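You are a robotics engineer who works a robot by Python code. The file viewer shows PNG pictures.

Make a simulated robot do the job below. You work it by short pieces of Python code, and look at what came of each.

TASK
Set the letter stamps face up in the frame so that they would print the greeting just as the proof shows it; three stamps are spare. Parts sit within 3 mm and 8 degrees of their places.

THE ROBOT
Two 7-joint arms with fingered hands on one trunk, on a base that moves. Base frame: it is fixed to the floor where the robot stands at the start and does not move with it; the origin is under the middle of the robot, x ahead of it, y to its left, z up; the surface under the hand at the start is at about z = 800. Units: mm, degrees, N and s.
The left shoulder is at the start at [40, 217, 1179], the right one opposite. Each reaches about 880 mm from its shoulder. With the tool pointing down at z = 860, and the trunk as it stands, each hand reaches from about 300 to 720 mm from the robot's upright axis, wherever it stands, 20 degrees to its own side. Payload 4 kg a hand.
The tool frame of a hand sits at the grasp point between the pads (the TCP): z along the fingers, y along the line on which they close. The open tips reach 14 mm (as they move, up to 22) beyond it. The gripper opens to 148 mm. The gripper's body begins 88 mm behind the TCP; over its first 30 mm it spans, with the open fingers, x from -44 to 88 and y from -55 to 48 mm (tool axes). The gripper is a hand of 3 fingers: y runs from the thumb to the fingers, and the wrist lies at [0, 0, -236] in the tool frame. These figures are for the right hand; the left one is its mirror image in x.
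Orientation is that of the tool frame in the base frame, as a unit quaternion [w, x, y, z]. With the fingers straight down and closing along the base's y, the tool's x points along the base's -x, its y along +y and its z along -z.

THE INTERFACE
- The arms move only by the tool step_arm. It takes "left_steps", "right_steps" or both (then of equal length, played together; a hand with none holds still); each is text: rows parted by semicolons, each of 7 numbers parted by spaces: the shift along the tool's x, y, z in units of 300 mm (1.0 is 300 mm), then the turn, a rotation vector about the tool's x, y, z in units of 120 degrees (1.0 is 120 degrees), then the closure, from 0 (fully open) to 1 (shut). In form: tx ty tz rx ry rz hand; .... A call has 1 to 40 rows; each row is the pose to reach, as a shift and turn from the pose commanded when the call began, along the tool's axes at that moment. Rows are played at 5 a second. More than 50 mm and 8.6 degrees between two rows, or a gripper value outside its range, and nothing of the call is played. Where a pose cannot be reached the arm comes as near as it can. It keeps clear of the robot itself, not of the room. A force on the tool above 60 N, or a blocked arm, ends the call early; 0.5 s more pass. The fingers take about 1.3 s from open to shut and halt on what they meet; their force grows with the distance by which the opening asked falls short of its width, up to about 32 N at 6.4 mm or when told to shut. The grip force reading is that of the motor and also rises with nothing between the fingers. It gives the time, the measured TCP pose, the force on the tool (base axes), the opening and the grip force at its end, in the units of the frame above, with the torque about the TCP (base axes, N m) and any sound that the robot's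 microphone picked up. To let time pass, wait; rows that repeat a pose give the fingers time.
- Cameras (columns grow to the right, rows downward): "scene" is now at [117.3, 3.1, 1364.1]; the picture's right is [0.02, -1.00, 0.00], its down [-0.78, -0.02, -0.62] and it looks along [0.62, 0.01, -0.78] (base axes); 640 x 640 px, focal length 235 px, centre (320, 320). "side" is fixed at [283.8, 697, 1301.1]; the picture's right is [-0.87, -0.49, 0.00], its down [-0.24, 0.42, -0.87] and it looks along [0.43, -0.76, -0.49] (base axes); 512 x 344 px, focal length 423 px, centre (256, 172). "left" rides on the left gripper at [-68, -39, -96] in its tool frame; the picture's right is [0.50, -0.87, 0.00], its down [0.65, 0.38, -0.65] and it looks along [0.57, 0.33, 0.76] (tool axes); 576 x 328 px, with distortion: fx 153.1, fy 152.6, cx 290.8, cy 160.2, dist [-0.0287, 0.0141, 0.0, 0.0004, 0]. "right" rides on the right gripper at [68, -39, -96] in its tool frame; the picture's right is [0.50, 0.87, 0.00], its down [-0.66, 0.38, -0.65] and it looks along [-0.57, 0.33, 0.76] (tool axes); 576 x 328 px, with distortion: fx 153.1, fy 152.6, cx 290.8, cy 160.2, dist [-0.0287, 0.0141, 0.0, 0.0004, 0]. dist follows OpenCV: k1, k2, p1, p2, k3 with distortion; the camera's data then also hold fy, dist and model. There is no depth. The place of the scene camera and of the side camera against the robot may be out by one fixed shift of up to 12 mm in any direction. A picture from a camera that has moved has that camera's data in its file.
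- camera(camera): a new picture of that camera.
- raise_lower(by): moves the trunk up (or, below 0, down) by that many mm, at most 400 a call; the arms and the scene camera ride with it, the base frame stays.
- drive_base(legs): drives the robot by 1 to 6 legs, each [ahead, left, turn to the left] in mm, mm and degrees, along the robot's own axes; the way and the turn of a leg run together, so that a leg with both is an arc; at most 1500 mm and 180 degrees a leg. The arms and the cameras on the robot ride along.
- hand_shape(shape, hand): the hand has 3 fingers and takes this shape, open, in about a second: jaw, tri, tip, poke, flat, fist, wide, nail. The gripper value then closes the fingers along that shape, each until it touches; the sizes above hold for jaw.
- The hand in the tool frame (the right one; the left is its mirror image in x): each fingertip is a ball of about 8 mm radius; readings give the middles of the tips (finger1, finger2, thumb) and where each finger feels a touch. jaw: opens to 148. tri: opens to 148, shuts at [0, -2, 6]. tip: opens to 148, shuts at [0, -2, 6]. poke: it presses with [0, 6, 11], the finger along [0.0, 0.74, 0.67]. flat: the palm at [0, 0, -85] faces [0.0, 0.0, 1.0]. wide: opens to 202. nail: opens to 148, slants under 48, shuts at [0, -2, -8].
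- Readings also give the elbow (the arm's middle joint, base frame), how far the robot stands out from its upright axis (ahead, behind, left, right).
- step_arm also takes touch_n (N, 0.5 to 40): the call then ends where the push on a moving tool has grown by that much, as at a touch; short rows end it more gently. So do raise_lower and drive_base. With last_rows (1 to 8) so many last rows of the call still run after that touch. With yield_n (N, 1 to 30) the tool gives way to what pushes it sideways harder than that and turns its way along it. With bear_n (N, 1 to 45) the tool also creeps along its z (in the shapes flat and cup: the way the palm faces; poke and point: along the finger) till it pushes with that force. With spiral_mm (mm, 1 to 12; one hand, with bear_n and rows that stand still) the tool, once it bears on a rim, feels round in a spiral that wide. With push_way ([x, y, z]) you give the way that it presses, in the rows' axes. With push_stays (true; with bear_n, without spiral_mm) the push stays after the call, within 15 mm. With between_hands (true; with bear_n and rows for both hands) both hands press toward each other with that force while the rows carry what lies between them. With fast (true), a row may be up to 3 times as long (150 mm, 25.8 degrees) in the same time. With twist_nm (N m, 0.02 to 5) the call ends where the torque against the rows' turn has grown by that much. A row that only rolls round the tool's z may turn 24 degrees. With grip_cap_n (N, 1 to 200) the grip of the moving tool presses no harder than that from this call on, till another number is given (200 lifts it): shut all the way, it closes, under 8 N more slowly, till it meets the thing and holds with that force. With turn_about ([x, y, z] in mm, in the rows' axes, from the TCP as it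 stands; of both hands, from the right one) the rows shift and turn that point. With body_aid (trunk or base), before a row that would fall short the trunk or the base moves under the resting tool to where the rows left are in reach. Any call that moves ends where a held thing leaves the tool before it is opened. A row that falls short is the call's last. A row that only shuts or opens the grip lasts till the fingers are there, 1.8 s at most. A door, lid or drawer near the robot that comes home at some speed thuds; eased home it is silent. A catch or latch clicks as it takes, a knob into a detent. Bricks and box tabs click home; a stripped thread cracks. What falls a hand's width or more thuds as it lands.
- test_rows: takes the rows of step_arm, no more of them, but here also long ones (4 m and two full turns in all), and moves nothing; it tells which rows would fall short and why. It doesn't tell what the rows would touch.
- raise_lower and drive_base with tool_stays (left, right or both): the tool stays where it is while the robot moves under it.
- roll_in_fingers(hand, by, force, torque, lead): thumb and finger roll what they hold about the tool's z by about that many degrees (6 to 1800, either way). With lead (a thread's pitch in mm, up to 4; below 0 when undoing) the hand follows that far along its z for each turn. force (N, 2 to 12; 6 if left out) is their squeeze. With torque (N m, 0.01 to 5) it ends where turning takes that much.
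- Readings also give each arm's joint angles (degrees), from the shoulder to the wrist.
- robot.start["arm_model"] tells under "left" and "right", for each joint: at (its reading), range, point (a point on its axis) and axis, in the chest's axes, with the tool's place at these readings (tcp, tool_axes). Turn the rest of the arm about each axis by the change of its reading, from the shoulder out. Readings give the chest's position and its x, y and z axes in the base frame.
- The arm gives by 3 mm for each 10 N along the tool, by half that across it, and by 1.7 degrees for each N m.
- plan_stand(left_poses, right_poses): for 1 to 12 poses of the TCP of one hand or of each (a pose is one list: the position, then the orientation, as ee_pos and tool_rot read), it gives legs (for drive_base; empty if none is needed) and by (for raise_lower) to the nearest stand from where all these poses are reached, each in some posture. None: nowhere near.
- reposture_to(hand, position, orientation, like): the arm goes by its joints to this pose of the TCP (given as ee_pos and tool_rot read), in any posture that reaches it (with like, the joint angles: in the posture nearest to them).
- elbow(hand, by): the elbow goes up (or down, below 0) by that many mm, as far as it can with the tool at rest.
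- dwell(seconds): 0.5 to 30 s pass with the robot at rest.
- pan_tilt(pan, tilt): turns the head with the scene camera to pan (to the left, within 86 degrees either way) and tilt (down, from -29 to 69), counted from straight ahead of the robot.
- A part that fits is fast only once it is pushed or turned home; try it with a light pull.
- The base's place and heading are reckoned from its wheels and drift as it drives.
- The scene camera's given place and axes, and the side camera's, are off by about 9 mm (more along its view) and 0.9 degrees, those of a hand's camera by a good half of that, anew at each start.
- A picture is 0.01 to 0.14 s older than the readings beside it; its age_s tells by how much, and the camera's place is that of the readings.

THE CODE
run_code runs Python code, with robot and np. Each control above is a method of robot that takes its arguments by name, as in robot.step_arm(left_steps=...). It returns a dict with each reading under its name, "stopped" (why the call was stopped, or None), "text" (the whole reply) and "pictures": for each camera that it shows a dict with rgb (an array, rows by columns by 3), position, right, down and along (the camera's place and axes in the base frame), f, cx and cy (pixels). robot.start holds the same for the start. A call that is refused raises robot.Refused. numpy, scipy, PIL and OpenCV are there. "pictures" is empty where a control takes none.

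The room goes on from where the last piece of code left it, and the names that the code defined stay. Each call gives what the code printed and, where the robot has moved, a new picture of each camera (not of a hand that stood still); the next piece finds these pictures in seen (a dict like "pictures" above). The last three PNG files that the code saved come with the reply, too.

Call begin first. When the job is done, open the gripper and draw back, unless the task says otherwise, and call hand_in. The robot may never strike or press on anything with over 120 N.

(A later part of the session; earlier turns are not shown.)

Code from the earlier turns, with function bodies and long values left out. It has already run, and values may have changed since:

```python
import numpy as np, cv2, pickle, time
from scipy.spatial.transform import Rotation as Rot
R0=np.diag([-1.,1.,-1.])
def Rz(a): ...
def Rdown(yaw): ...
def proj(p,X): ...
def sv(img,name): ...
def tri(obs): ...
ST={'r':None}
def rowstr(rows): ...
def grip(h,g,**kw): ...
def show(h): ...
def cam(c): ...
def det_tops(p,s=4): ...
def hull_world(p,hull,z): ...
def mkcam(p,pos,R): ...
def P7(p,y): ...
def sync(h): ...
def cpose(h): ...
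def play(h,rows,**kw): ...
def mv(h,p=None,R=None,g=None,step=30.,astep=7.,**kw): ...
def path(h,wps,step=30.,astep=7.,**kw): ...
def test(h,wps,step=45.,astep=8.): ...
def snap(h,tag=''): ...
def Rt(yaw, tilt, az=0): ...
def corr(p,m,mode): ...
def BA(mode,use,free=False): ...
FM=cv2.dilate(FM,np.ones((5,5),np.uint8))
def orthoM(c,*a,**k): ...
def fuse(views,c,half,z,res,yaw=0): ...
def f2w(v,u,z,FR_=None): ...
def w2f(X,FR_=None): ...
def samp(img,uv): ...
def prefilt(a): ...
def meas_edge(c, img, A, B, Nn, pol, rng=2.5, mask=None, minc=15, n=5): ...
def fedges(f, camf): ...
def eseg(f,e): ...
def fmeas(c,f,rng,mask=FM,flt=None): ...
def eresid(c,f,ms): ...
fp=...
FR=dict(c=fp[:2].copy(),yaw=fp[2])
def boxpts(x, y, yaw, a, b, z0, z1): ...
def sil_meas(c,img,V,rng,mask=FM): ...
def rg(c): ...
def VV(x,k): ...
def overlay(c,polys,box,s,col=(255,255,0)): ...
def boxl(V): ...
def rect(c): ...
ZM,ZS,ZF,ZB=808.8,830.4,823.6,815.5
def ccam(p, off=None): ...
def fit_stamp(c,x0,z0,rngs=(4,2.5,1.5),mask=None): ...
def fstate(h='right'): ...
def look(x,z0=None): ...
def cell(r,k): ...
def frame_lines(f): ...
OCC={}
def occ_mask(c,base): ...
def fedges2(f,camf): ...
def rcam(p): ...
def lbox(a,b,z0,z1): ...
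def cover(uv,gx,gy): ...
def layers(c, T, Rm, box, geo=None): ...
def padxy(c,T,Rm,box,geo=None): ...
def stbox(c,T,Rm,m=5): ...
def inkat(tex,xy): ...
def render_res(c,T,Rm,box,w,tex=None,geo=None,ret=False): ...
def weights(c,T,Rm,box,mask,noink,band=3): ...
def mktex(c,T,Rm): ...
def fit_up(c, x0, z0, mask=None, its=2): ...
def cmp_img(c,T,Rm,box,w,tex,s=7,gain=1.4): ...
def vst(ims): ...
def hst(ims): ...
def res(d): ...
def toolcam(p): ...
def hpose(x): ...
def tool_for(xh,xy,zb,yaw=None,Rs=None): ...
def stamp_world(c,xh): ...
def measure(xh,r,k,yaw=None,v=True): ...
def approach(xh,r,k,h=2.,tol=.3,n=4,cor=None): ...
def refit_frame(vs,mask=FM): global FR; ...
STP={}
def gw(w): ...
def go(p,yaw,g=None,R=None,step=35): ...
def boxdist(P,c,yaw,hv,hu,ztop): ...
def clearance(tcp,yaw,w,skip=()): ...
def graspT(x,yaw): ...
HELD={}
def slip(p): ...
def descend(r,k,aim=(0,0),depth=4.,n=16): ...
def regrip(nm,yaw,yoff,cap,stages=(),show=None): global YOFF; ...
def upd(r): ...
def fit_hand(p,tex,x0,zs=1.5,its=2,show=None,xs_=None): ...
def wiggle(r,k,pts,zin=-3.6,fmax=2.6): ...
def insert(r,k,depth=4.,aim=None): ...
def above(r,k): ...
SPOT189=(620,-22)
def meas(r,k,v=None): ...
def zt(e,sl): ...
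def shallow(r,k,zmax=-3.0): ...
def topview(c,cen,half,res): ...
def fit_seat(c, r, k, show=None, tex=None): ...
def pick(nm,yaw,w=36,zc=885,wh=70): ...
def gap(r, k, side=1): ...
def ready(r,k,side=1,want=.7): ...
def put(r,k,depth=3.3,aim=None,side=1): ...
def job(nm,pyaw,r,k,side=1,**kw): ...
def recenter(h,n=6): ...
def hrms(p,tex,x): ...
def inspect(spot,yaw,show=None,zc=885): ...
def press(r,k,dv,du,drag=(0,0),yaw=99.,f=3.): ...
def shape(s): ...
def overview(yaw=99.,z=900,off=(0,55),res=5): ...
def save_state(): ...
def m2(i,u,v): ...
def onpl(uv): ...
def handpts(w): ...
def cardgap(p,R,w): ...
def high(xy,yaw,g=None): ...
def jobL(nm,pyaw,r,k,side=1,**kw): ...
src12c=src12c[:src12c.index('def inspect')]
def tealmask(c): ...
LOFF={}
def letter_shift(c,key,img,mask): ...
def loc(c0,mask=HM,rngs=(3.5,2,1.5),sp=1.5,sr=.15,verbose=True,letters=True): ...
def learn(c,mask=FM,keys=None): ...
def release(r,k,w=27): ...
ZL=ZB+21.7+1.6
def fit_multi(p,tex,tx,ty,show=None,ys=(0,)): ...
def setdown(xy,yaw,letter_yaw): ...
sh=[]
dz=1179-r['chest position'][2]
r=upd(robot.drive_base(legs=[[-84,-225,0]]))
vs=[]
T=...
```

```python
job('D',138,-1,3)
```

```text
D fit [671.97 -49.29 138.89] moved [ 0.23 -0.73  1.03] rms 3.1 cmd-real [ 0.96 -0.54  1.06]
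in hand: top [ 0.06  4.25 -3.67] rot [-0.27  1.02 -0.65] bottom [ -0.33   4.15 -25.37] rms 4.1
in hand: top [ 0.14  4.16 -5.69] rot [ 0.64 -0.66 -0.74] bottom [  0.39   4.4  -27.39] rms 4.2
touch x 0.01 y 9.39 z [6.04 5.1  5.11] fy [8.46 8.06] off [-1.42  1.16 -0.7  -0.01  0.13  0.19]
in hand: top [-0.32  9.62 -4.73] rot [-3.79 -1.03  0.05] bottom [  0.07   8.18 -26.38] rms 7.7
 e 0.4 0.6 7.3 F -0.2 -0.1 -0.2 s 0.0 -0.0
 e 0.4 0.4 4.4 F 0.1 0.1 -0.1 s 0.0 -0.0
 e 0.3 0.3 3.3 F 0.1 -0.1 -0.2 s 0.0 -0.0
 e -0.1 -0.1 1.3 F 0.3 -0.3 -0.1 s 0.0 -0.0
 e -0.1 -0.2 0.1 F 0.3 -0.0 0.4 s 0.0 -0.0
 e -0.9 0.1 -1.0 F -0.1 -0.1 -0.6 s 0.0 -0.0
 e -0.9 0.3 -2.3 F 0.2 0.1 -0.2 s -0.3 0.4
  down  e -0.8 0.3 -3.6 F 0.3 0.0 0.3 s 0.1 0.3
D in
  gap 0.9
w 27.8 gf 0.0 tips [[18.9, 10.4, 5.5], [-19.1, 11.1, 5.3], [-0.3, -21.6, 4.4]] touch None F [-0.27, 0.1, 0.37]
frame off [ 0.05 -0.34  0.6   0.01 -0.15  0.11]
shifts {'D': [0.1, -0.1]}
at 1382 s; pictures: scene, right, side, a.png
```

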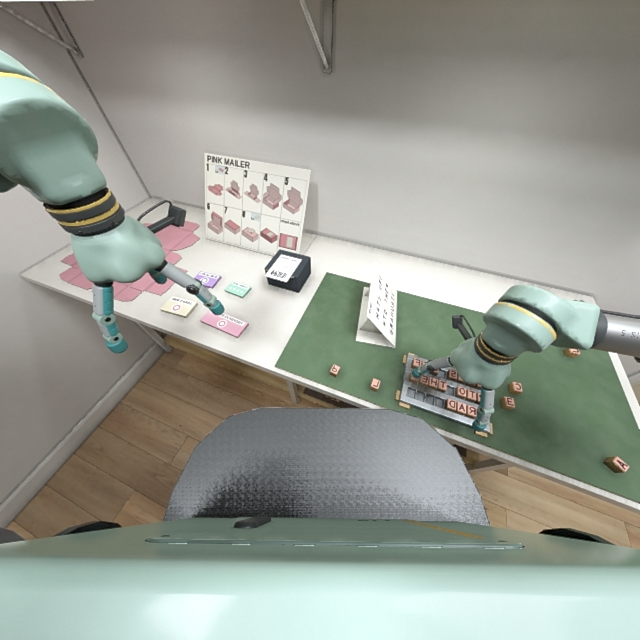

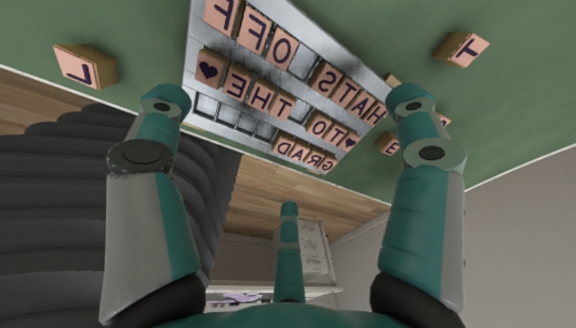

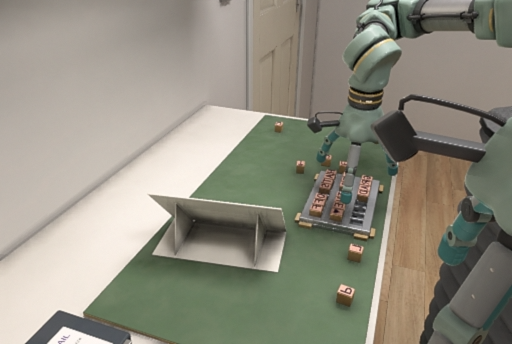

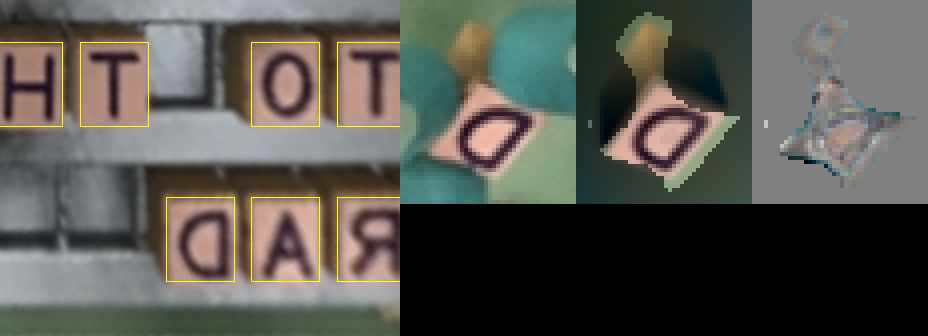

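```python
mv('right',[*cpose('right')[0][:2],900]); go([700,-250,900],40,gw(70))
T=graspT(STP['U'],-79); t_=test('right',[(np.r_[T[:2],885],Rdown(-79),None),(T,Rdown(-79),None)])['text']; print(t_[:300])
if t_.startswith('every'):
    sh=[]; pick('U',-79); show('right'); mv('right',[*cpose('right')[0][:2],890]); go([690,-200,890],40)
    inspect(SPOT189,FR['yaw']+180,show=sh); sv(sh[0],'a.png')
    t=put(-1,4); sv(hst([t,sh[0]]),'a.png')
```

```text
every row is in reach
right fingertips at the last pose, as now bent (base frame): [[771.0, -256.0, 830.0], [785.0, -327.0, 830.0], [715.0, -303.0, 830.0]]
U fit [ 760.38 -295.61  -79.13] moved [-1.29 -1.27 -0.49] rms 3.4 cmd-real [ 0.57  0.78 -1.12]
in hand: top [-0.06  3.73 -4.7 ] rot [-0.53 -0.71  0.13] bottom [  0.21   3.53 -26.4 ] rms 4.0
right t 1400.5 p [ 754.6 -294.5  873.8] yaw -79.1 z [ 0. -0. -1.] F [0.1, -0.4, 0.0] w 11.0 gf 5.0 J [57.0, 68.7, -54.3, 53.3, -134.7, 104.4, 147.4]
touch x -0.06 y 9.33 z [5.78 5.22 6.07] fy [8.28 7.82] off [-0.6  -0.13  0.41 -0.15 -0.09 -0.08]
in hand: top [-0.58  9.63 -4.93] rot [-3.52 -1.26 -0.07] bottom [ -0.1    8.3  -26.58] rms 7.4
 e 1.3 0.5 7.2 F -0.0 0.3 0.1 s 0.2 -0.1
 e 1.2 -0.1 4.2 F -0.0 0.0 -0.0 s 0.2 -0.1
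 e 0.2 -0.5 2.3 F 0.2 0.2 0.0 s 0.2 -0.1
 e -0.2 0.4 1.1 F -0.3 -0.2 -0.3 s 0.2 -0.1
 e -1.1 0.0 -0.0 F 0.1 0.0 0.0 s 0.2 -0.1
 e -0.4 0.3 -1.1 F -0.0 -0.1 0.7 s 0.2 0.0
 e -0.5 1.2 -1.3 F 0.3 -0.5 -0.5 s 0.6 -0.1
  down  e -0.5 1.0 -2.5 F 0.0 -0.6 -0.3 s 0.6 -0.1
  down  e -0.6 0.9 -3.6 F 0.4 -0.4 0.2 s 0.6 -0.1
U in
  gap 1.1
w 29.0 gf 0.1 tips [[22.8, 14.5, 5.4], [-19.8, 10.2, 5.5], [-0.4, -21.1, 5.6]] touch [[30.9, 15.0, 7.1], None, None] F [-3.1, 0.82, 2.59]
frame off [ 0.33  0.36  0.81  0.07 -0.22  0.17]
shifts {'U': [0.2, 0.3]}
at 1433 s; pictures: scene, right, side, a.png
```

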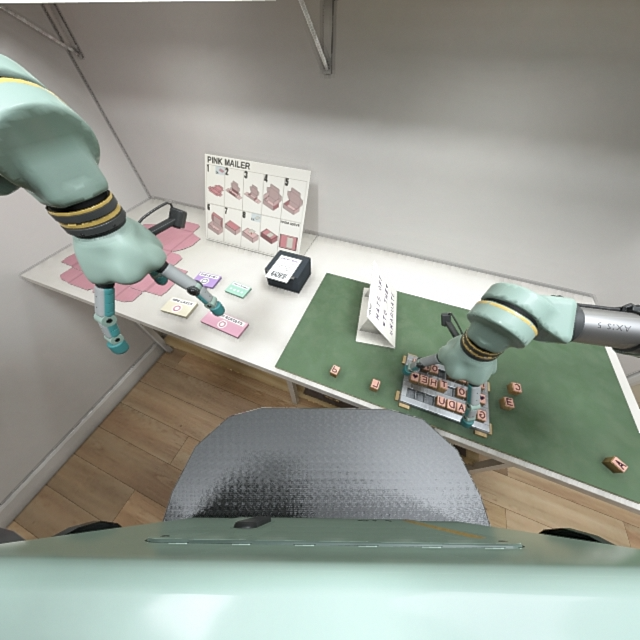

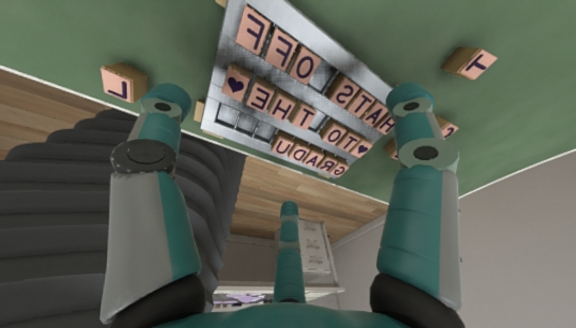

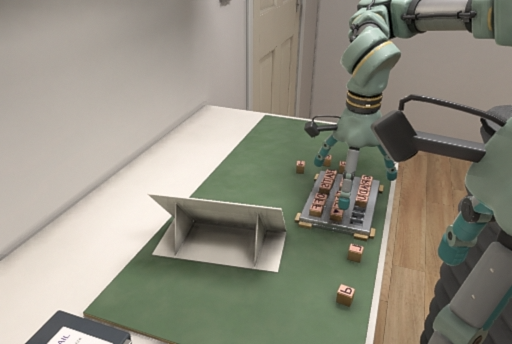

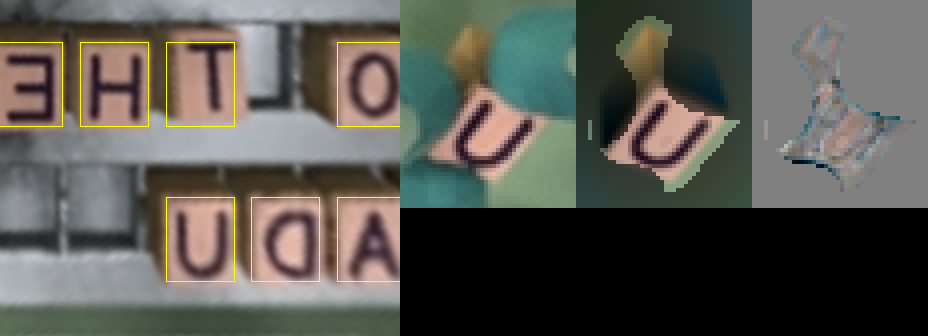

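```python
mv('right',[*cpose('right')[0][:2],900]); shape('poke')
press(0,4,-3,3,drag=(-1.2,1.2),yaw=120.)
mv('right',[*cpose('right')[0][:2],900]); shape('tip')
go([500,-10,885],189.4,0.); upd(robot.dwell(seconds=0.6)); c=loc(rcam(snap('right','chk')),mask=FM); o=learn(c)
print({OCC[q]:np.round(v-LOFF[q],1).tolist() for q,v in o.items()}); LOFF[(0,4)]=o.get((0,4),LOFF[(0,4)])
sv(topview(c,FR['c'],(62,95),5),'a.png')
```

```text
press (0, 4) 0.0 [-0.27  1.29  4.95] [None, None, [0.8, 1.1, 14.8]]
drag [ 2.06 -1.43  7.46]
loc n 55 letters 19 err 0.05 d [-0.12  0.11  0.44  0.11 -0.08  0.11]
{'A': [-0.1, 0.1], 'H1': [-0.0, 0.0], 'T1': [-0.1, 0.0], 'S': [-0.1, 0.0], 'O2': [0.3, 0.1], 'F1': [0.3, -0.0], 'h1': [0.0, 0.0], 'T2': [-0.0, -0.1], 'O1': [-0.1, 0.0], 'G': [0.0, 0.0], 'R': [0.0, 0.0], 'A2': [0.0, 0.1], 'F2': [0.6, 0.0], 'T3': [-0.3, 0.0], 'H2': [-0.1, 0.0], 'E2': [-0.1, 0.0], 'h2': [0.1, 0.1], 'D': [-0.1, 0.0], 'U': [-0.0, -0.0]}
at 1454 s; pictures: scene, right, side, a.png
```

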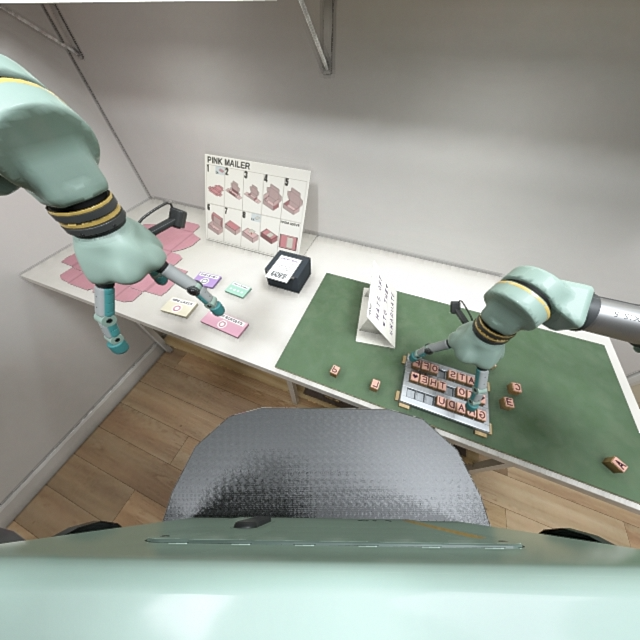

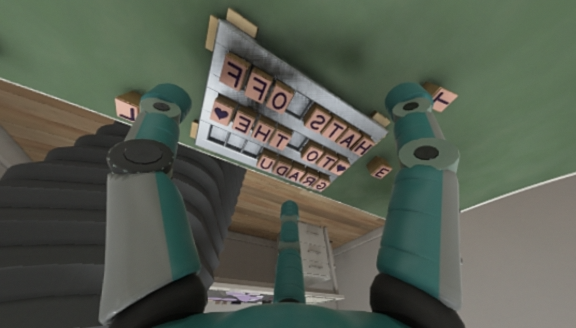

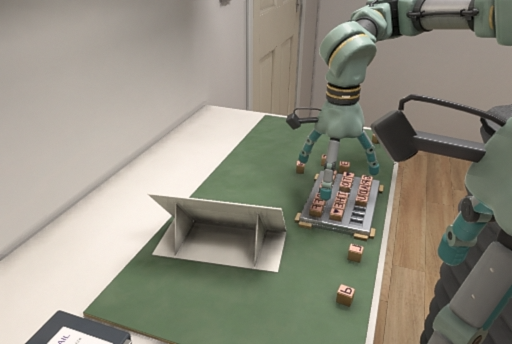

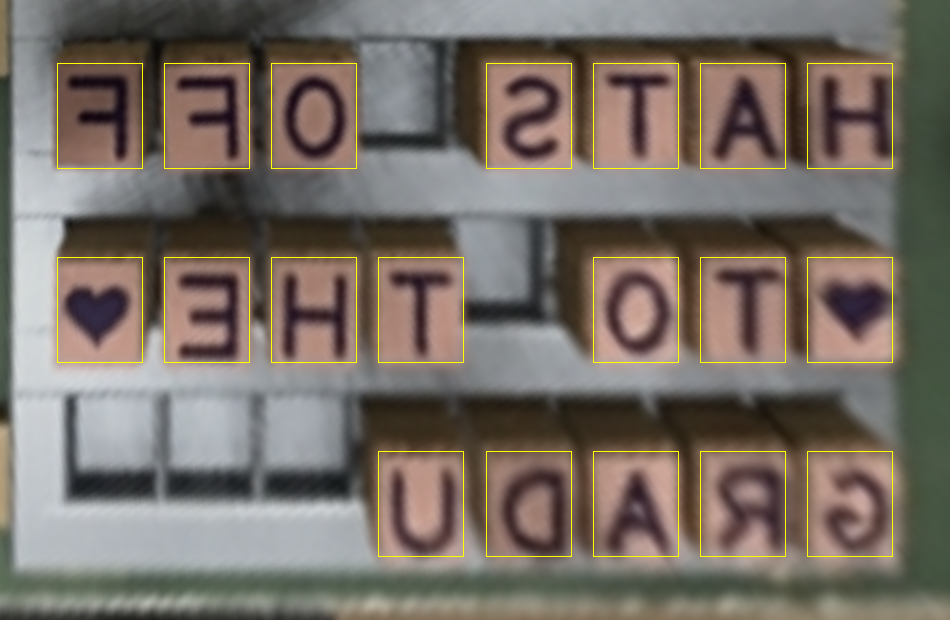

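```python
ready.__defaults__=(1,1.6)
job('A3',242,-1,5)
```

```text
A3 fit [ 498.91 -358.97  241.98] moved [-1.2  -1.3  -0.11] rms 3.9 cmd-real [-1.3   0.65 -2.14]
in hand: top [ 0.19  4.27 -2.69] rot [-0.41  0.62  0.12] bottom [ -0.04   4.11 -24.39] rms 4.7
in hand: top [ 0.08  3.94 -4.86] rot [-0.17  0.21 -0.08] bottom [  0.     3.87 -26.56] rms 4.7
touch x -0.21 y 6.30 z [6.14 5.29 4.91] fy [10.17  9.06] off [ 0.61  0.06  0.15  0.11 -0.07  0.14]
in hand: top [-0.26  6.82 -5.2 ] rot [-0.73 -0.56  0.31] bottom [ -0.05   6.54 -26.9 ] rms 7.6
 e 1.3 0.8 6.6 F 0.1 -0.3 -0.1 s 0.0 -0.1
 e 0.2 0.5 4.7 F 0.2 0.3 -0.2 s 0.1 -0.0
 e -0.7 0.2 2.5 F -0.1 0.1 0.2 s 0.1 0.0
 e -0.8 0.1 1.4 F -0.1 -0.0 -0.4 s 0.1 0.0
 e -0.8 0.2 0.2 F -0.2 0.0 -0.3 s 0.1 0.0
 e -0.8 0.2 0.3 F -0.3 -0.2 -0.1 s 0.1 0.0
 e 0.1 0.3 -0.6 F 0.2 -0.5 1.2 s 0.3 0.3
 e 0.0 0.0 -1.1 F 0.1 -1.1 2.0 s 0.4 0.5
  side (0, 0) e -0.2 0.6 -0.8 F 0.3 -1.1 1.9 s 0.4 0.4
  side (0, 0.8) e -0.9 0.4 -0.5 F 0.6 -0.6 1.1 s 0.2 0.2
  down  e -0.8 -0.5 -1.9 F 1.0 -1.5 2.7 s 0.7 0.6
  side (0.8, 0.4) e -1.3 -0.4 -1.9 F 2.3 -2.0 3.4 s 1.1 0.5
  side (0.7, -0.6) e -1.3 -0.4 -2.1 F 1.7 -1.8 3.6 s 1.1 0.5
  side (-0.1, -0.9) e -0.8 0.4 -1.5 F 0.2 -1.7 2.5 s 0.8 0.5
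  side (-0.9, -0.4) e -0.7 0.5 -1.4 F -0.0 -2.0 2.2 s 0.8 0.5
  side (-0.7, 0.7) e -0.7 0.5 -1.4 F 0.0 -2.0 2.4 s 0.8 0.5
  side (0, 1.5) e -1.0 -0.9 -2.5 F 0.9 0.1 0.6 s 0.4 0.1
  down  e -1.3 -1.1 -2.4 F 0.8 -0.1 -0.1 s 0.3 0.1
  down  e -1.1 -1.1 -3.5 F 0.9 0.0 0.1 s 0.3 0.0
A3 in
  gap 1.1 e -1.1 -0.7 -2.3 F 0.7 -0.1 -0.3 s 0.4 -0.0
  gap 1.9
w 27.3 gf 0.0 tips [[18.2, 11.4, 6.5], [-19.2, 11.2, 5.4], [-0.3, -20.8, 7.1]] touch None F [0.3, 0.03, 0.28]
frame off [-0.09  1.04  1.05  0.07 -0.15  0.16]
shifts {'A3': [0.3, -0.1]}
at 1506 s; pictures: scene, right, side, a.png
```

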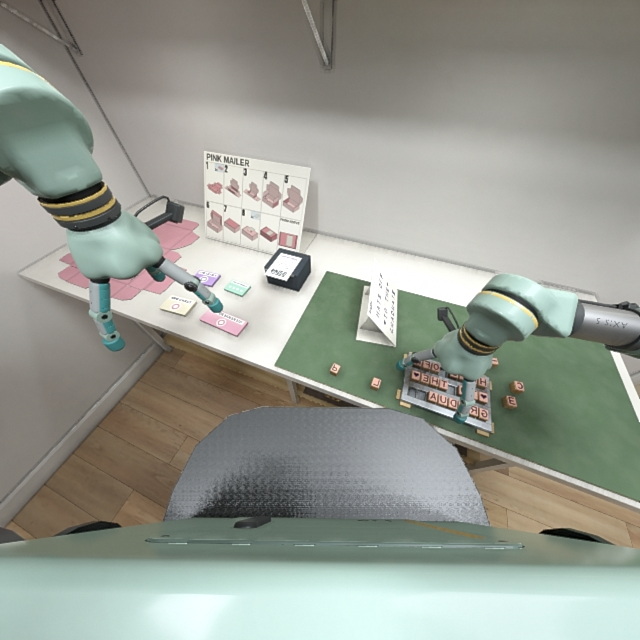

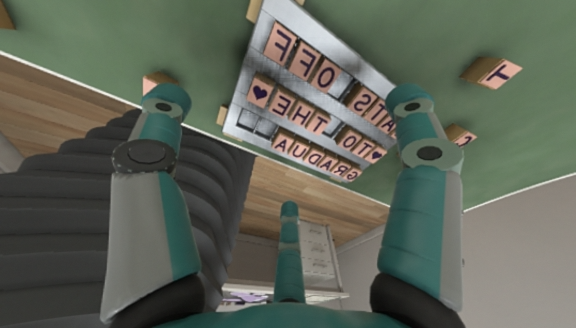

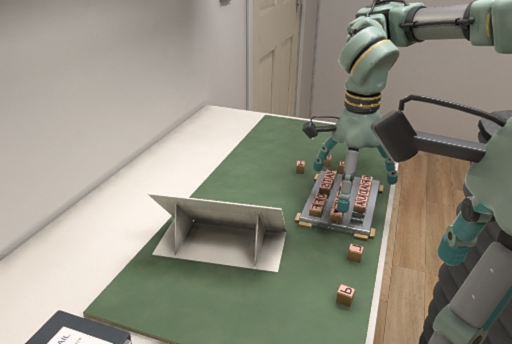

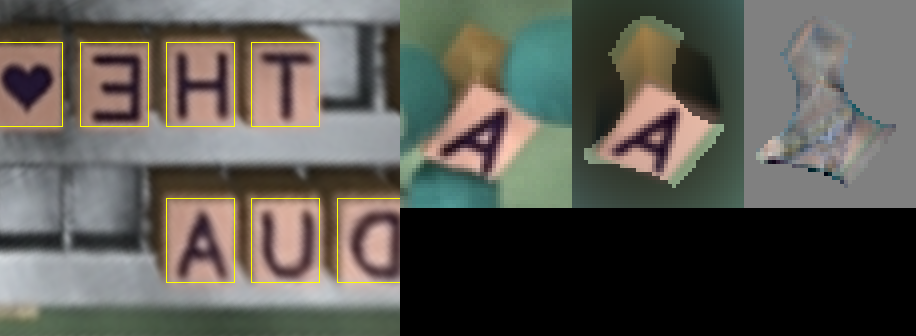

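```python
go([600,-100,895],200,gw(70))
T=graspT(STP['T4'],290); t_=test('right',[(np.r_[T[:2],885],Rdown(290),None),(T,Rdown(290),None)])['text']; print(t_[:200])
AIM=(-.6,-.1)
if t_.startswith('every'): job('T4',290,-1,6)
```

```text
every row is in reach
right fingertips at the last pose, as now bent (base frame): [[616.0, -64.0, 830.0], [641.0, -137.0, 830.0], [562.0, -125.0, 830.0]]
T4 fit [ 611.48 -108.24  290.51] moved [-0.52 -0.24  0.51] rms 2.8 cmd-real [-1.4  -0.79  0.73]
in hand: top [-0.38  6.39 -5.98] rot [0.99 0.01 0.35] bottom [ -0.38   6.77 -27.68] rms 4.2
in hand: top [ 0.4   5.06 -6.01] rot [ 0.96 -0.66  0.28] bottom [  0.65   5.43 -27.7 ] rms 4.4
in hand: top [-0.11  4.98 -5.42] rot [ 1.46 -0.35  0.28] bottom [  0.02   5.53 -27.11] rms 4.3
w 11.4 gf 4.9 tips [[15.9, 6.2, 5.1], [-17.5, 6.3, 5.2], [-0.4, -3.4, 2.9]] touch [[10.6, 6.0, 4.4], [-12.2, 7.7, 4.5], None] F [-0.11, -0.22, 0.03]
Traceback (most recent call last):
  File "code82", line 5, in <module>
    if t_.startswith('every'): job('T4',290,-1,6)
                               ~~~^^^^^^^^^^^^^^^
RuntimeError: no three touches
at 1528 s; pictures: scene, right, side
```

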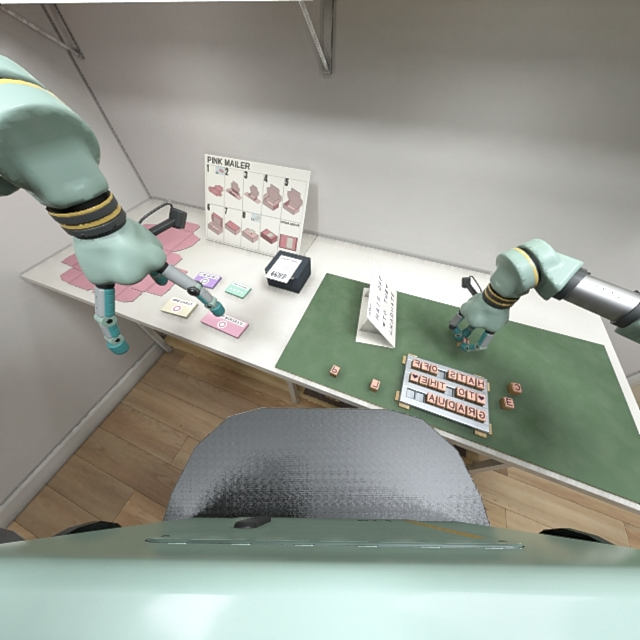

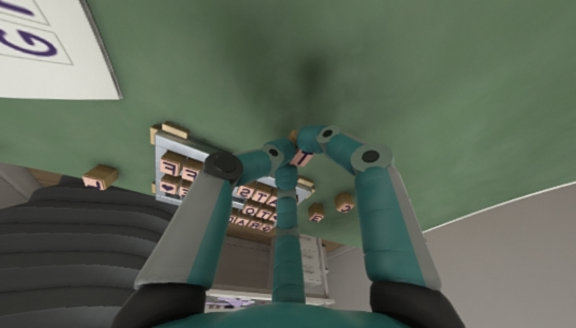

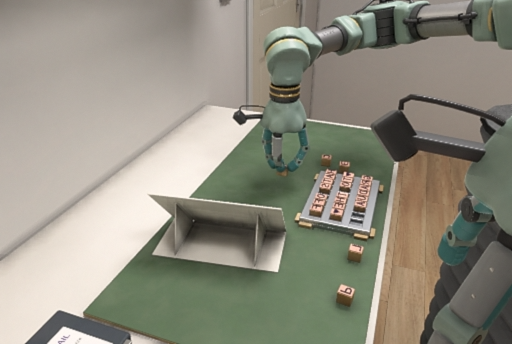

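```python
p=snap('right','held'); tex=HELD['tex']; recenter('right')
cand=sorted([(hrms(p,tex,[.8,y_,z,t,0,0]),y_,z,t) for y_ in (11,12.5,14,15.5) for z in (-4,-5.5,-7) for t in (-2,-8,-14,-20,-26)])
print(np.round(cand[:4],1)); sh=[]
_,y_,z,t=cand[0]; xh=fit_hand(p,tex,[.8,y_,z,t,0,0],zs=2.,show=sh,xs_=.3,its=3)
sv(hst([sh[0],overlay(p,[],(265,115,325,180),6),cv2.resize(cam('side')['rgb'][140:195,260:315],None,fx=7,fy=7,interpolation=cv2.INTER_CUBIC)]),'a.png')
```

```text
[[ 10.2  14.   -7.  -20. ]
 [ 11.   14.   -7.  -26. ]
 [ 11.3  14.   -7.  -14. ]
 [ 13.   14.   -7.   -8. ]]
in hand: top [ 0.59 14.13 -7.7 ] rot [-17.82   0.11   1.89] bottom [  0.66   7.48 -28.36] rms 8.0
at 1528 s; pictures: a.png
```

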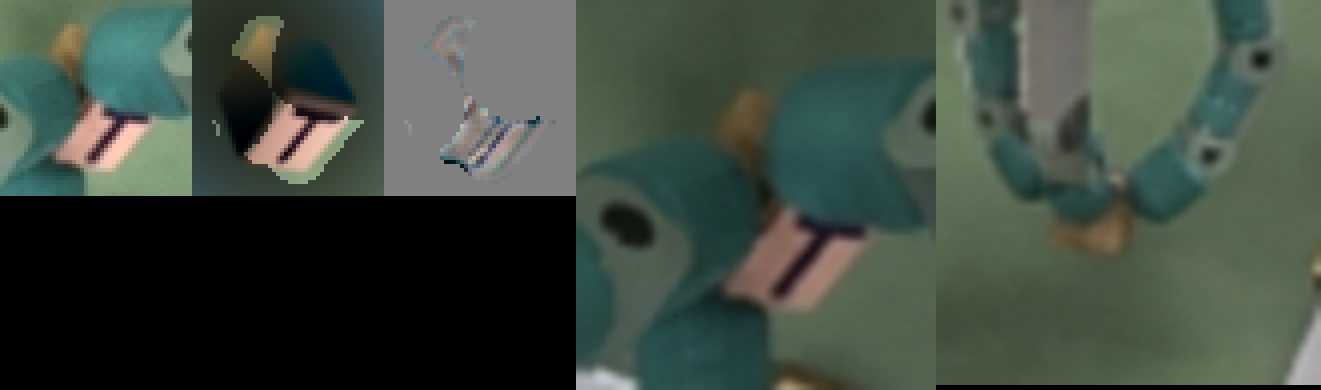

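```python
T_,Rm=hpose(xh); Ru=Rz(189.4)@Rot.from_rotvec(np.radians([15,0,0])).as_matrix(); R=Ru@R0
P_=np.array([615,-35,ZM])-Ru@T_
mv('right',P_+[0,0,25],R,step=10,astep=3); mv('right',P_+[0,0,6],R,step=5)
for dz in (4,3,2,1,0,-1,-2,-3,-4):
    mv('right',P_+[0,0,dz],R); upd(robot.dwell(seconds=0.5)); F=ST['r']['right_mean force']
    if F[2]>.8: break
print(dz,F); fstate()
grip('right',gw(33)); upd(robot.dwell(seconds=0.6)); fstate()
mv('right',P_+[0,0,25],R,step=5); mv('right',P_+[0,0,45],Rdown(189.4),gw(70),step=10); upd(robot.dwell(seconds=0.6))
c=rcam(snap('right','hover')); x1,er=fit_up(c,[615,-35,9.4],ZM,its=3); print(x1,er); STP['T4']=x1
sv(overlay(c,boxl(boxpts(*x1,8.8,10.8,ZM,ZS)),(240,80,340,170),4),'a.png')
```

```text
-2 [0.04, 0.58, 1.94]
w 11.2 gf 4.9 tips [[15.9, 6.2, 5.1], [-17.5, 6.3, 5.2], [-0.4, -3.4, 2.9]] touch [[10.1, 5.6, 4.9], [-11.7, 7.5, 4.7], None] F [0.04, 0.58, 1.94]
w 33.5 gf 0.0 tips [[20.9, 13.0, 6.3], [-20.6, 11.9, 5.8], [0.4, -24.8, 6.6]] touch None F [0.04, 0.06, 0.26]
[613.91 -35.42   9.86] 3.9258965273917026
at 1544 s; pictures: scene, right, side, a.png
```

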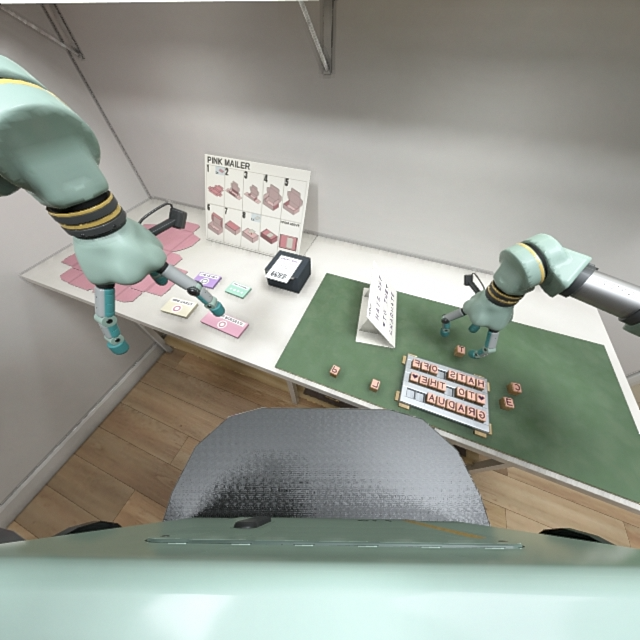

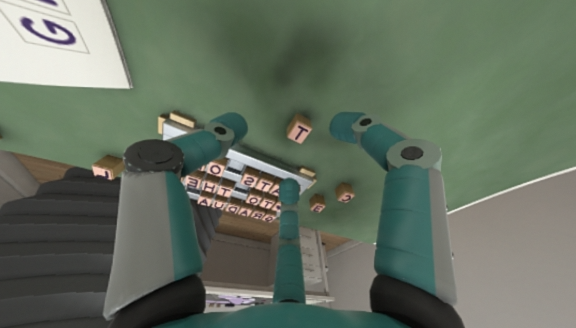

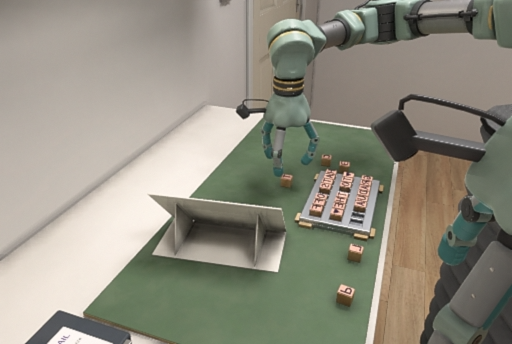

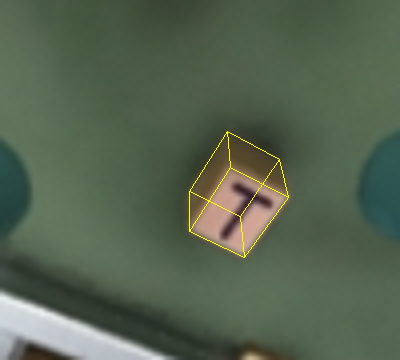

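```python
exec(src12c.replace("[-.2,YOFF,-5.0]","[-.2,YOFF,-4.5]").replace("ZG=835.4","ZG=835.0")); YOFF=4.
job('T4',189.9,-1,6)
```

```text
T4 fit [613.99 -34.9  189.11] moved [ 0.08  0.53 -0.76] rms 3.6 cmd-real [ 0.76 -0.51  0.83]
in hand: top [-0.16  3.48 -4.26] rot [-0.12  0.4  -0.19] bottom [ -0.32   3.44 -25.96] rms 4.3
touch x 1.00 y 10.36 z [5.13 5.61 5.26] fy [9.   9.53] off [-1.75 -0.26 -0.29 -0.34 -0.03  0.16]
in hand: top [ 0.76 10.43 -4.97] rot [-4.41  1.92  1.92] bottom [  0.06   8.75 -26.59] rms 6.6
 e 0.5 0.1 7.1 F 0.0 0.1 0.2 s -0.4 -0.1 n14
 e 1.7 0.1 4.3 F -0.1 0.3 -0.1 s -0.4 -0.1
 e 0.4 -0.5 1.3 F -0.1 0.1 -0.3 s -0.4 -0.1
 e 0.5 -0.5 1.4 F 0.2 0.0 0.0 s -0.4 -0.1
 e -1.4 0.2 1.2 F -0.3 0.1 0.0 s -0.4 -0.1 n14
 e -1.3 0.3 1.3 F 0.2 -0.2 -0.3 s -0.4 -0.1
 e 0.3 0.5 2.1 F 0.4 -0.0 -0.2 s -0.4 -0.1
 e -0.1 0.4 0.7 F 0.0 -0.0 0.3 s -0.4 -0.1
 e 0.2 -0.6 0.4 F -0.1 0.1 -0.2 s -0.4 -0.1
 e -0.1 -1.1 -1.6 F -0.1 0.2 0.1 s -0.4 -0.3
  down  e -0.6 -0.8 -3.2 F 0.4 0.0 0.3 s -0.5 -0.3
T4 in
  gap -0.3 e -1.3 -1.2 -2.3 F 1.1 0.1 -0.4 s -0.3 -0.3
  gap 0.7 e -1.7 -0.0 -1.5 F 1.3 0.0 0.2 s -0.3 -0.3 n14
  gap 1.8 e -1.6 0.0 -2.4 F 2.2 0.4 0.8 s -0.1 -0.2 n14
  gap 1.1
w 28.6 gf 0.1 tips [[21.4, 11.9, 6.2], [-18.9, 11.0, 5.3], [-0.1, -22.5, 6.1]] touch [[29.7, 12.7, 7.4], None, None] F [-1.21, 0.15, 1.25]
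frame off [ 0.12 -0.15 -1.   -0.06 -0.04  0.19]
shifts {'E2': [2.3, -1.4], 'T4': [0.2, -0.3]}
at 1584 s; pictures: scene, right, side, a.png
```

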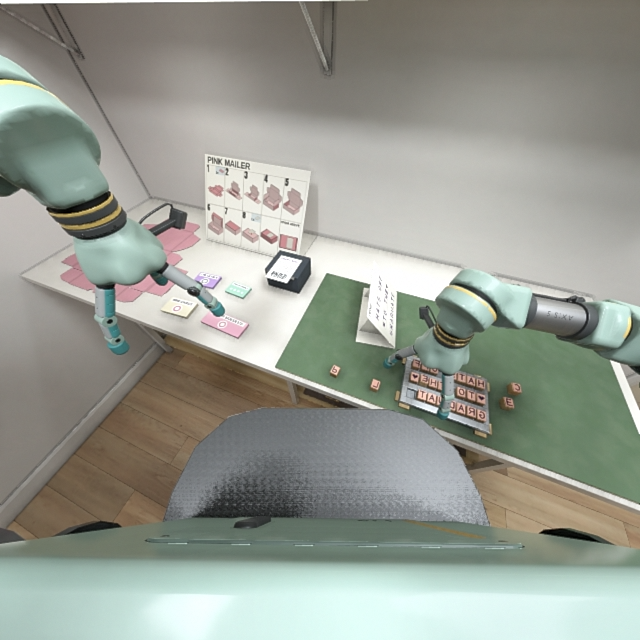

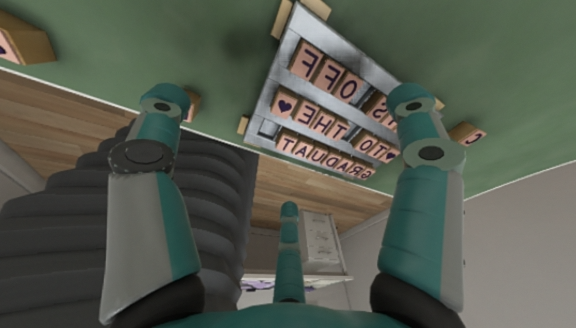

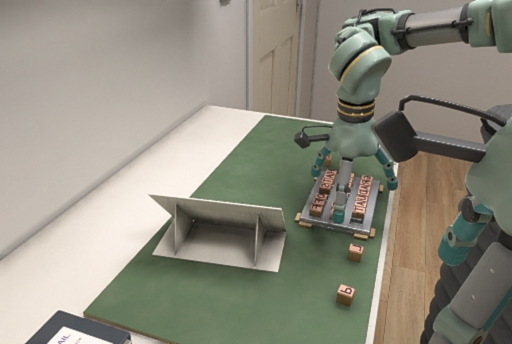

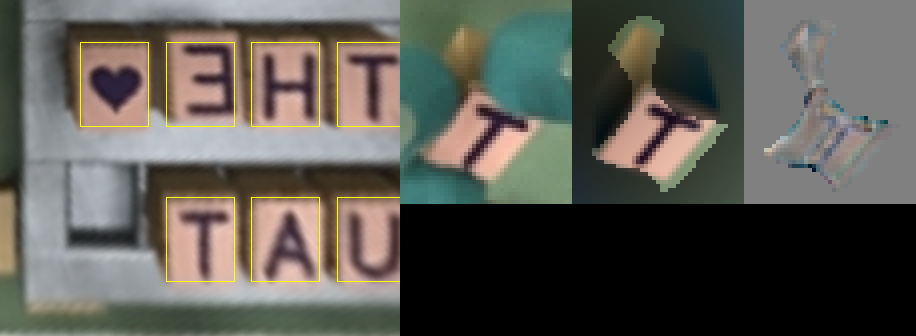

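```python
mv('right',[*cpose('right')[0][:2],900]); shape('poke')
press(0,6,-3,3,drag=(-1.2,.8),yaw=120.)
mv('right',[*cpose('right')[0][:2],900]); shape('tip')
go([490,10,885],189.4,0.); upd(robot.dwell(seconds=0.6)); c=loc(rcam(snap('right','chk')),mask=FM); o=learn(c)
print({OCC[q]:np.round(v-LOFF[q],1).tolist() for q,v in o.items() if np.abs(v-LOFF[q]).max()>.3},len(o)); LOFF[(0,6)]=o.get((0,6),LOFF[(0,6)])
sv(topview(c,FR['c'],(62,95),4),'b.png')
sh=[]; pick('E1',16); inspect(SPOT189,FR['yaw']+180,show=sh); sv(sh[0],'a.png')
```

```text
press (0, 6) 0.0 [ 1.2  -0.5   3.73] [None, None, [0.4, 2.1, 14.8]]
drag [ 0.72 -1.39  4.86]
loc n 52 letters 21 err 0.05 d [ 0.29  0.13  0.34  0.07 -0.07  0.18]
{'F2': [0.5, -0.0], 'H2': [0.4, -0.2], 'E2': [-0.0, 0.4]} 21
E1 fit [ 522.94 -159.02   16.46] moved [ 0.07 -1.25  0.92] rms 3.0 cmd-real [ 0.46  0.18 -1.38]
in hand: top [-1.46  4.58 -3.25] rot [-0.18 -0.3   0.  ] bottom [ -1.35   4.51 -24.95] rms 4.9
in hand: top [-0.57  4.1  -3.52] rot [-0.26 -0.06  0.09] bottom [ -0.55   4.   -25.22] rms 4.5
in hand: top [-0.73  4.   -3.38] rot [-0.38  0.06  0.11] bottom [ -0.75   3.86 -25.08] rms 4.8
in hand: top [ 0.63  3.92 -4.33] rot [-0.52 -0.18 -0.23] bottom [  0.7    3.72 -26.03] rms 5.3
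touch x -0.11 y 6.04 z [4.89 5.11 5.24] fy [8.15 7.92] off [-0.62 -1.05  0.07  0.17  0.24 -0.21]
in hand: top [-0.69  6.12 -4.01] rot [-1.1  -0.85  0.3 ] bottom [ -0.37   5.71 -25.7 ] rms 6.8
at 1633 s; pictures: scene, right, side, b.png, a.png
```

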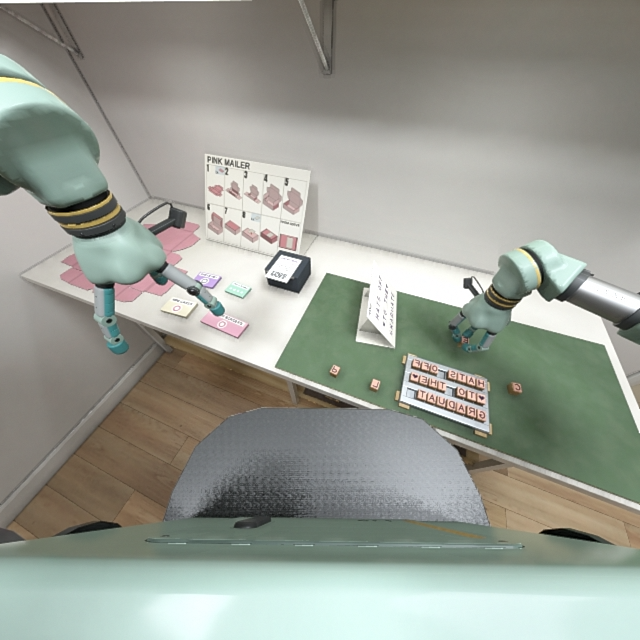

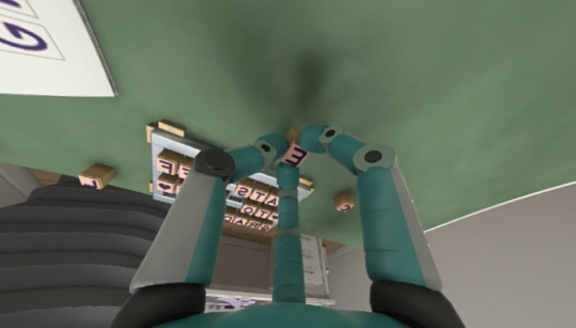

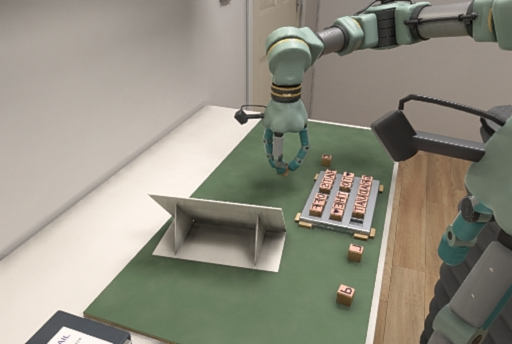

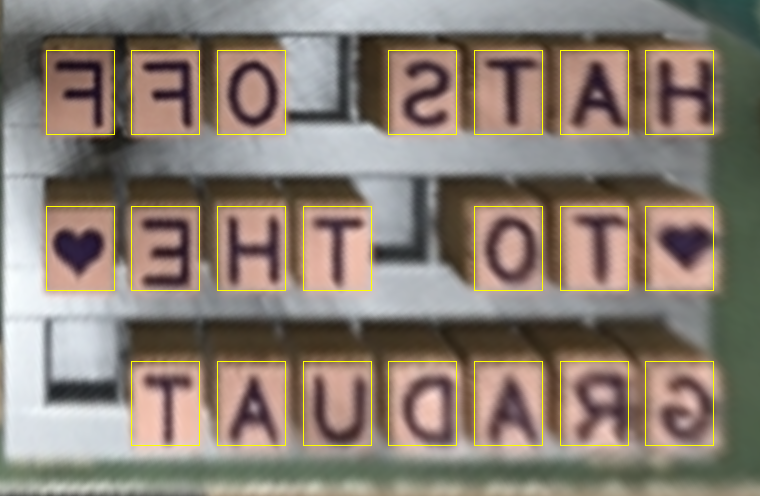

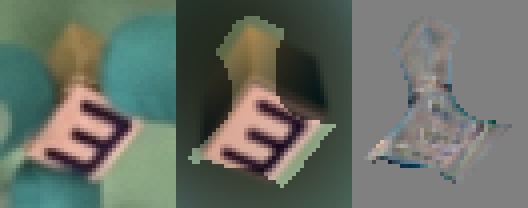

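```python
AIM=(-.6,-.3)
t=put(-1,7); sv(t,'a.png')
```

```text
e 1.0 -1.4 7.0 F 0.1 -0.0 0.1 s 0.2 -0.1
 e 0.0 0.8 3.7 F 0.3 -0.3 -0.2 s 0.4 0.0
 e 0.2 1.6 1.8 F 0.1 0.0 0.1 s 0.4 -0.0
 e -0.5 0.9 1.5 F 0.1 -0.2 -0.0 s 0.4 -0.0
 e -0.5 -0.6 1.0 F -0.2 0.1 0.1 s 0.4 -0.0
 e -0.4 0.6 2.3 F -0.2 0.0 -0.1 s 0.4 -0.0
 e -0.8 -0.3 -0.5 F 0.3 0.2 0.0 s 0.4 -0.0
 e -1.1 0.4 -0.6 F 1.4 0.1 0.0 s 0.5 -0.2
 e -0.8 -0.5 -0.9 F 0.3 0.4 0.1 s 0.2 -0.1
 e -1.0 1.8 -0.5 F 0.7 -0.1 -0.0 s 0.4 -0.1
 e -0.9 1.3 -1.2 F -0.2 0.3 0.4 s 0.1 -0.1
  down  e -1.0 -1.6 -5.5 F -0.3 0.5 -0.3 s 0.0 0.1 n13
E1 in
  gap -0.4 e -1.6 1.2 -0.6 F 1.3 0.3 -0.4 s 0.3 -0.1
  gap 3.3 e -1.6 -1.9 -4.7 F 1.6 0.8 0.9 s 0.4 -0.1 n14
  gap 0.5 e -1.0 -1.2 -4.2 F 0.7 0.7 0.4 s 0.1 0.0 n14
  gap 0.9 e -1.2 0.9 -0.8 F 0.6 0.1 -0.4 s 0.1 -0.0
  gap 2.8 e -1.9 0.5 -1.4 F 1.6 0.1 0.3 s 0.4 -0.1 n14
  gap 2.9 e -1.6 -2.0 -4.3 F 1.4 1.1 0.9 s 0.2 -0.2 n13
  gap 1.0 e -1.7 -2.3 -3.7 F 1.0 0.8 -0.5 s 0.3 -0.3
  gap 1.2 e -2.0 -2.0 -2.5 F 1.6 0.0 -0.2 s 0.4 -0.4

w 27.1 gf 0.0 tips [[19.1, 11.0, 6.3], [-18.3, 9.8, 5.8], [-0.7, -20.8, 6.6]] touch None F [0.01, -0.26, 0.03]
frame off [ 0.4  -0.42 -0.86 -0.02 -0.09  0.16]
shifts {'E1': [0.2, -0.2]}
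at 1667 s; pictures: scene, right, side, a.png
```

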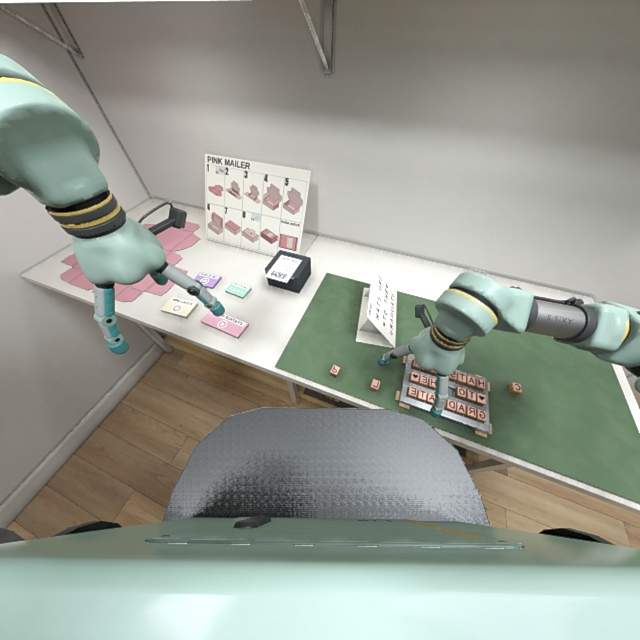

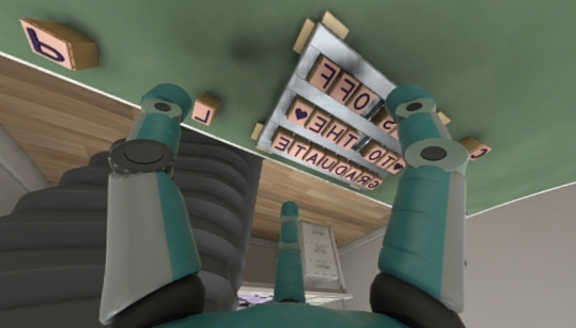

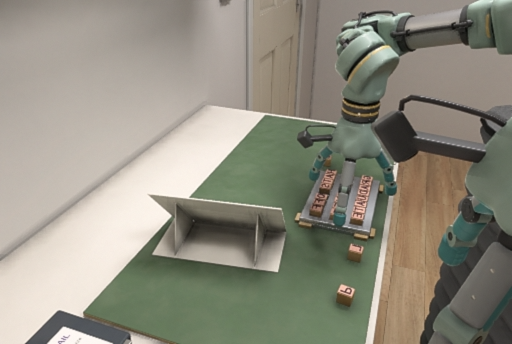

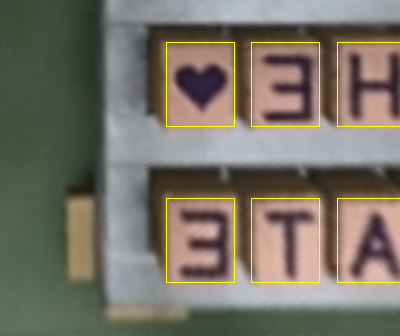

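```python
save_state(); cs=[]
for pp,y in [([490,-20,895],189),([470,-20,900],130),([480,20,900],80),([500,-50,900],10),([520,-30,905],-15)]:
    go(pp,y,0.); upd(robot.dwell(seconds=0.6)); cs.append(loc(rcam(snap('right','final')),mask=FM))
O=[learn(c) for c in cs]
worst=0
for key in sorted(OCC,reverse=True):
    ob=[(c,proj(c,f2w(key[0]*fp[7]+o[key][0],(key[1]-3.5)*fp[6]+o[key][1],ZL))[0]) for c,o in zip(cs,O) if key in o]
    X=w2f(tri(ob))-[key[0]*fp[7],(key[1]-3.5)*fp[6],ZL]; print(key,OCC[key],len(ob),np.round(X,1))
st=[]
for c in cs:
    o,m=orthoM(c,FR['c'],(68,100),ZB+21.7+.8,4,FR['yaw']); o[~m]=np.nan; st.append(o)
im=np.nan_to_num(np.nanmedian(st,0)); sv(np.vstack([im,im[:,::-1]]),'a.png')
for nm,i in (('C',3),('L',2)):
    print(nm,STP[nm],fit_up(cs[i if nm=='L' else 0],STP[nm],ZM,its=1))
```

```text
loc n 49 letters 22 err 0.06 d [ 0.25  0.02  0.03  0.02 -0.05  0.22]
loc n 54 letters 21 err 0.09 d [ 0.57  1.46  1.11 -0.17 -0.14  0.28]
loc n 43 letters 16 err 0.06 d [ 0.05  0.27  0.32 -0.05 -0.02  0.14]
loc n 64 letters 21 err 0.08 d [ 1.2   0.43  1.04 -0.21  0.04  0.08]
loc n 54 letters 20 err 0.10 d [ 0.84  0.25  0.24 -0.26  0.09  0.04]
(1, 7) F2 5 [0.4 0.6 0. ]
(1, 6) F1 5 [ 0.2  0.3 -0. ]
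(1, 5) O2 5 [ 0.4  0.3 -0. ]
(1, 3) S 5 [ 0.7  0.4 -0.1]
(1, 2) T1 5 [0.6 0.4 0. ]
(1, 1) A 4 [-0.2  0.4 -0.2]
(1, 0) H1 3 [ 0.2  0.  -0.1]
(0, 7) h2 4 [-0.   0.5 -0. ]
(0, 6) E2 5 [0.2 0.5 0.1]
(0, 5) H2 5 [ 0.6 -0.   0.1]
(0, 4) T3 5 [ 0.3  0.9 -0. ]
(0, 2) O1 5 [ 0.7  0.7 -0.1]
(0, 1) T2 4 [-0.3 -0.2 -0.1]
(0, 0) h1 4 [ 1.1  0.3 -0. ]
(-1, 7) E1 4 [ 0.2 -0.2  0.1]
(-1, 6) T4 4 [ 0.1 -0.2  0. ]
(-1, 5) A3 5 [ 0.2 -0.3  0.1]
(-1, 4) U 5 [0.1 0.2 0. ]
(-1, 3) D 5 [ 0.1 -0.1  0. ]
(-1, 2) A2 5 [ 0.1  0.4 -0.1]
(-1, 1) R 4 [ 0.6 -0.2 -0.1]
(-1, 0) G 3 [ 0.2  0.2 -0.2]
C [ 572.89 -170.24   15.16] (array([ 573.17, -175.34,    2.78]), np.float64(4.216554449057591))
L [406.78 125.98   6.2 ] (array([406.92, 126.23,   7.38]), np.float64(3.0398089741966263))
at 1679 s; pictures: scene, right, side, a.png
```

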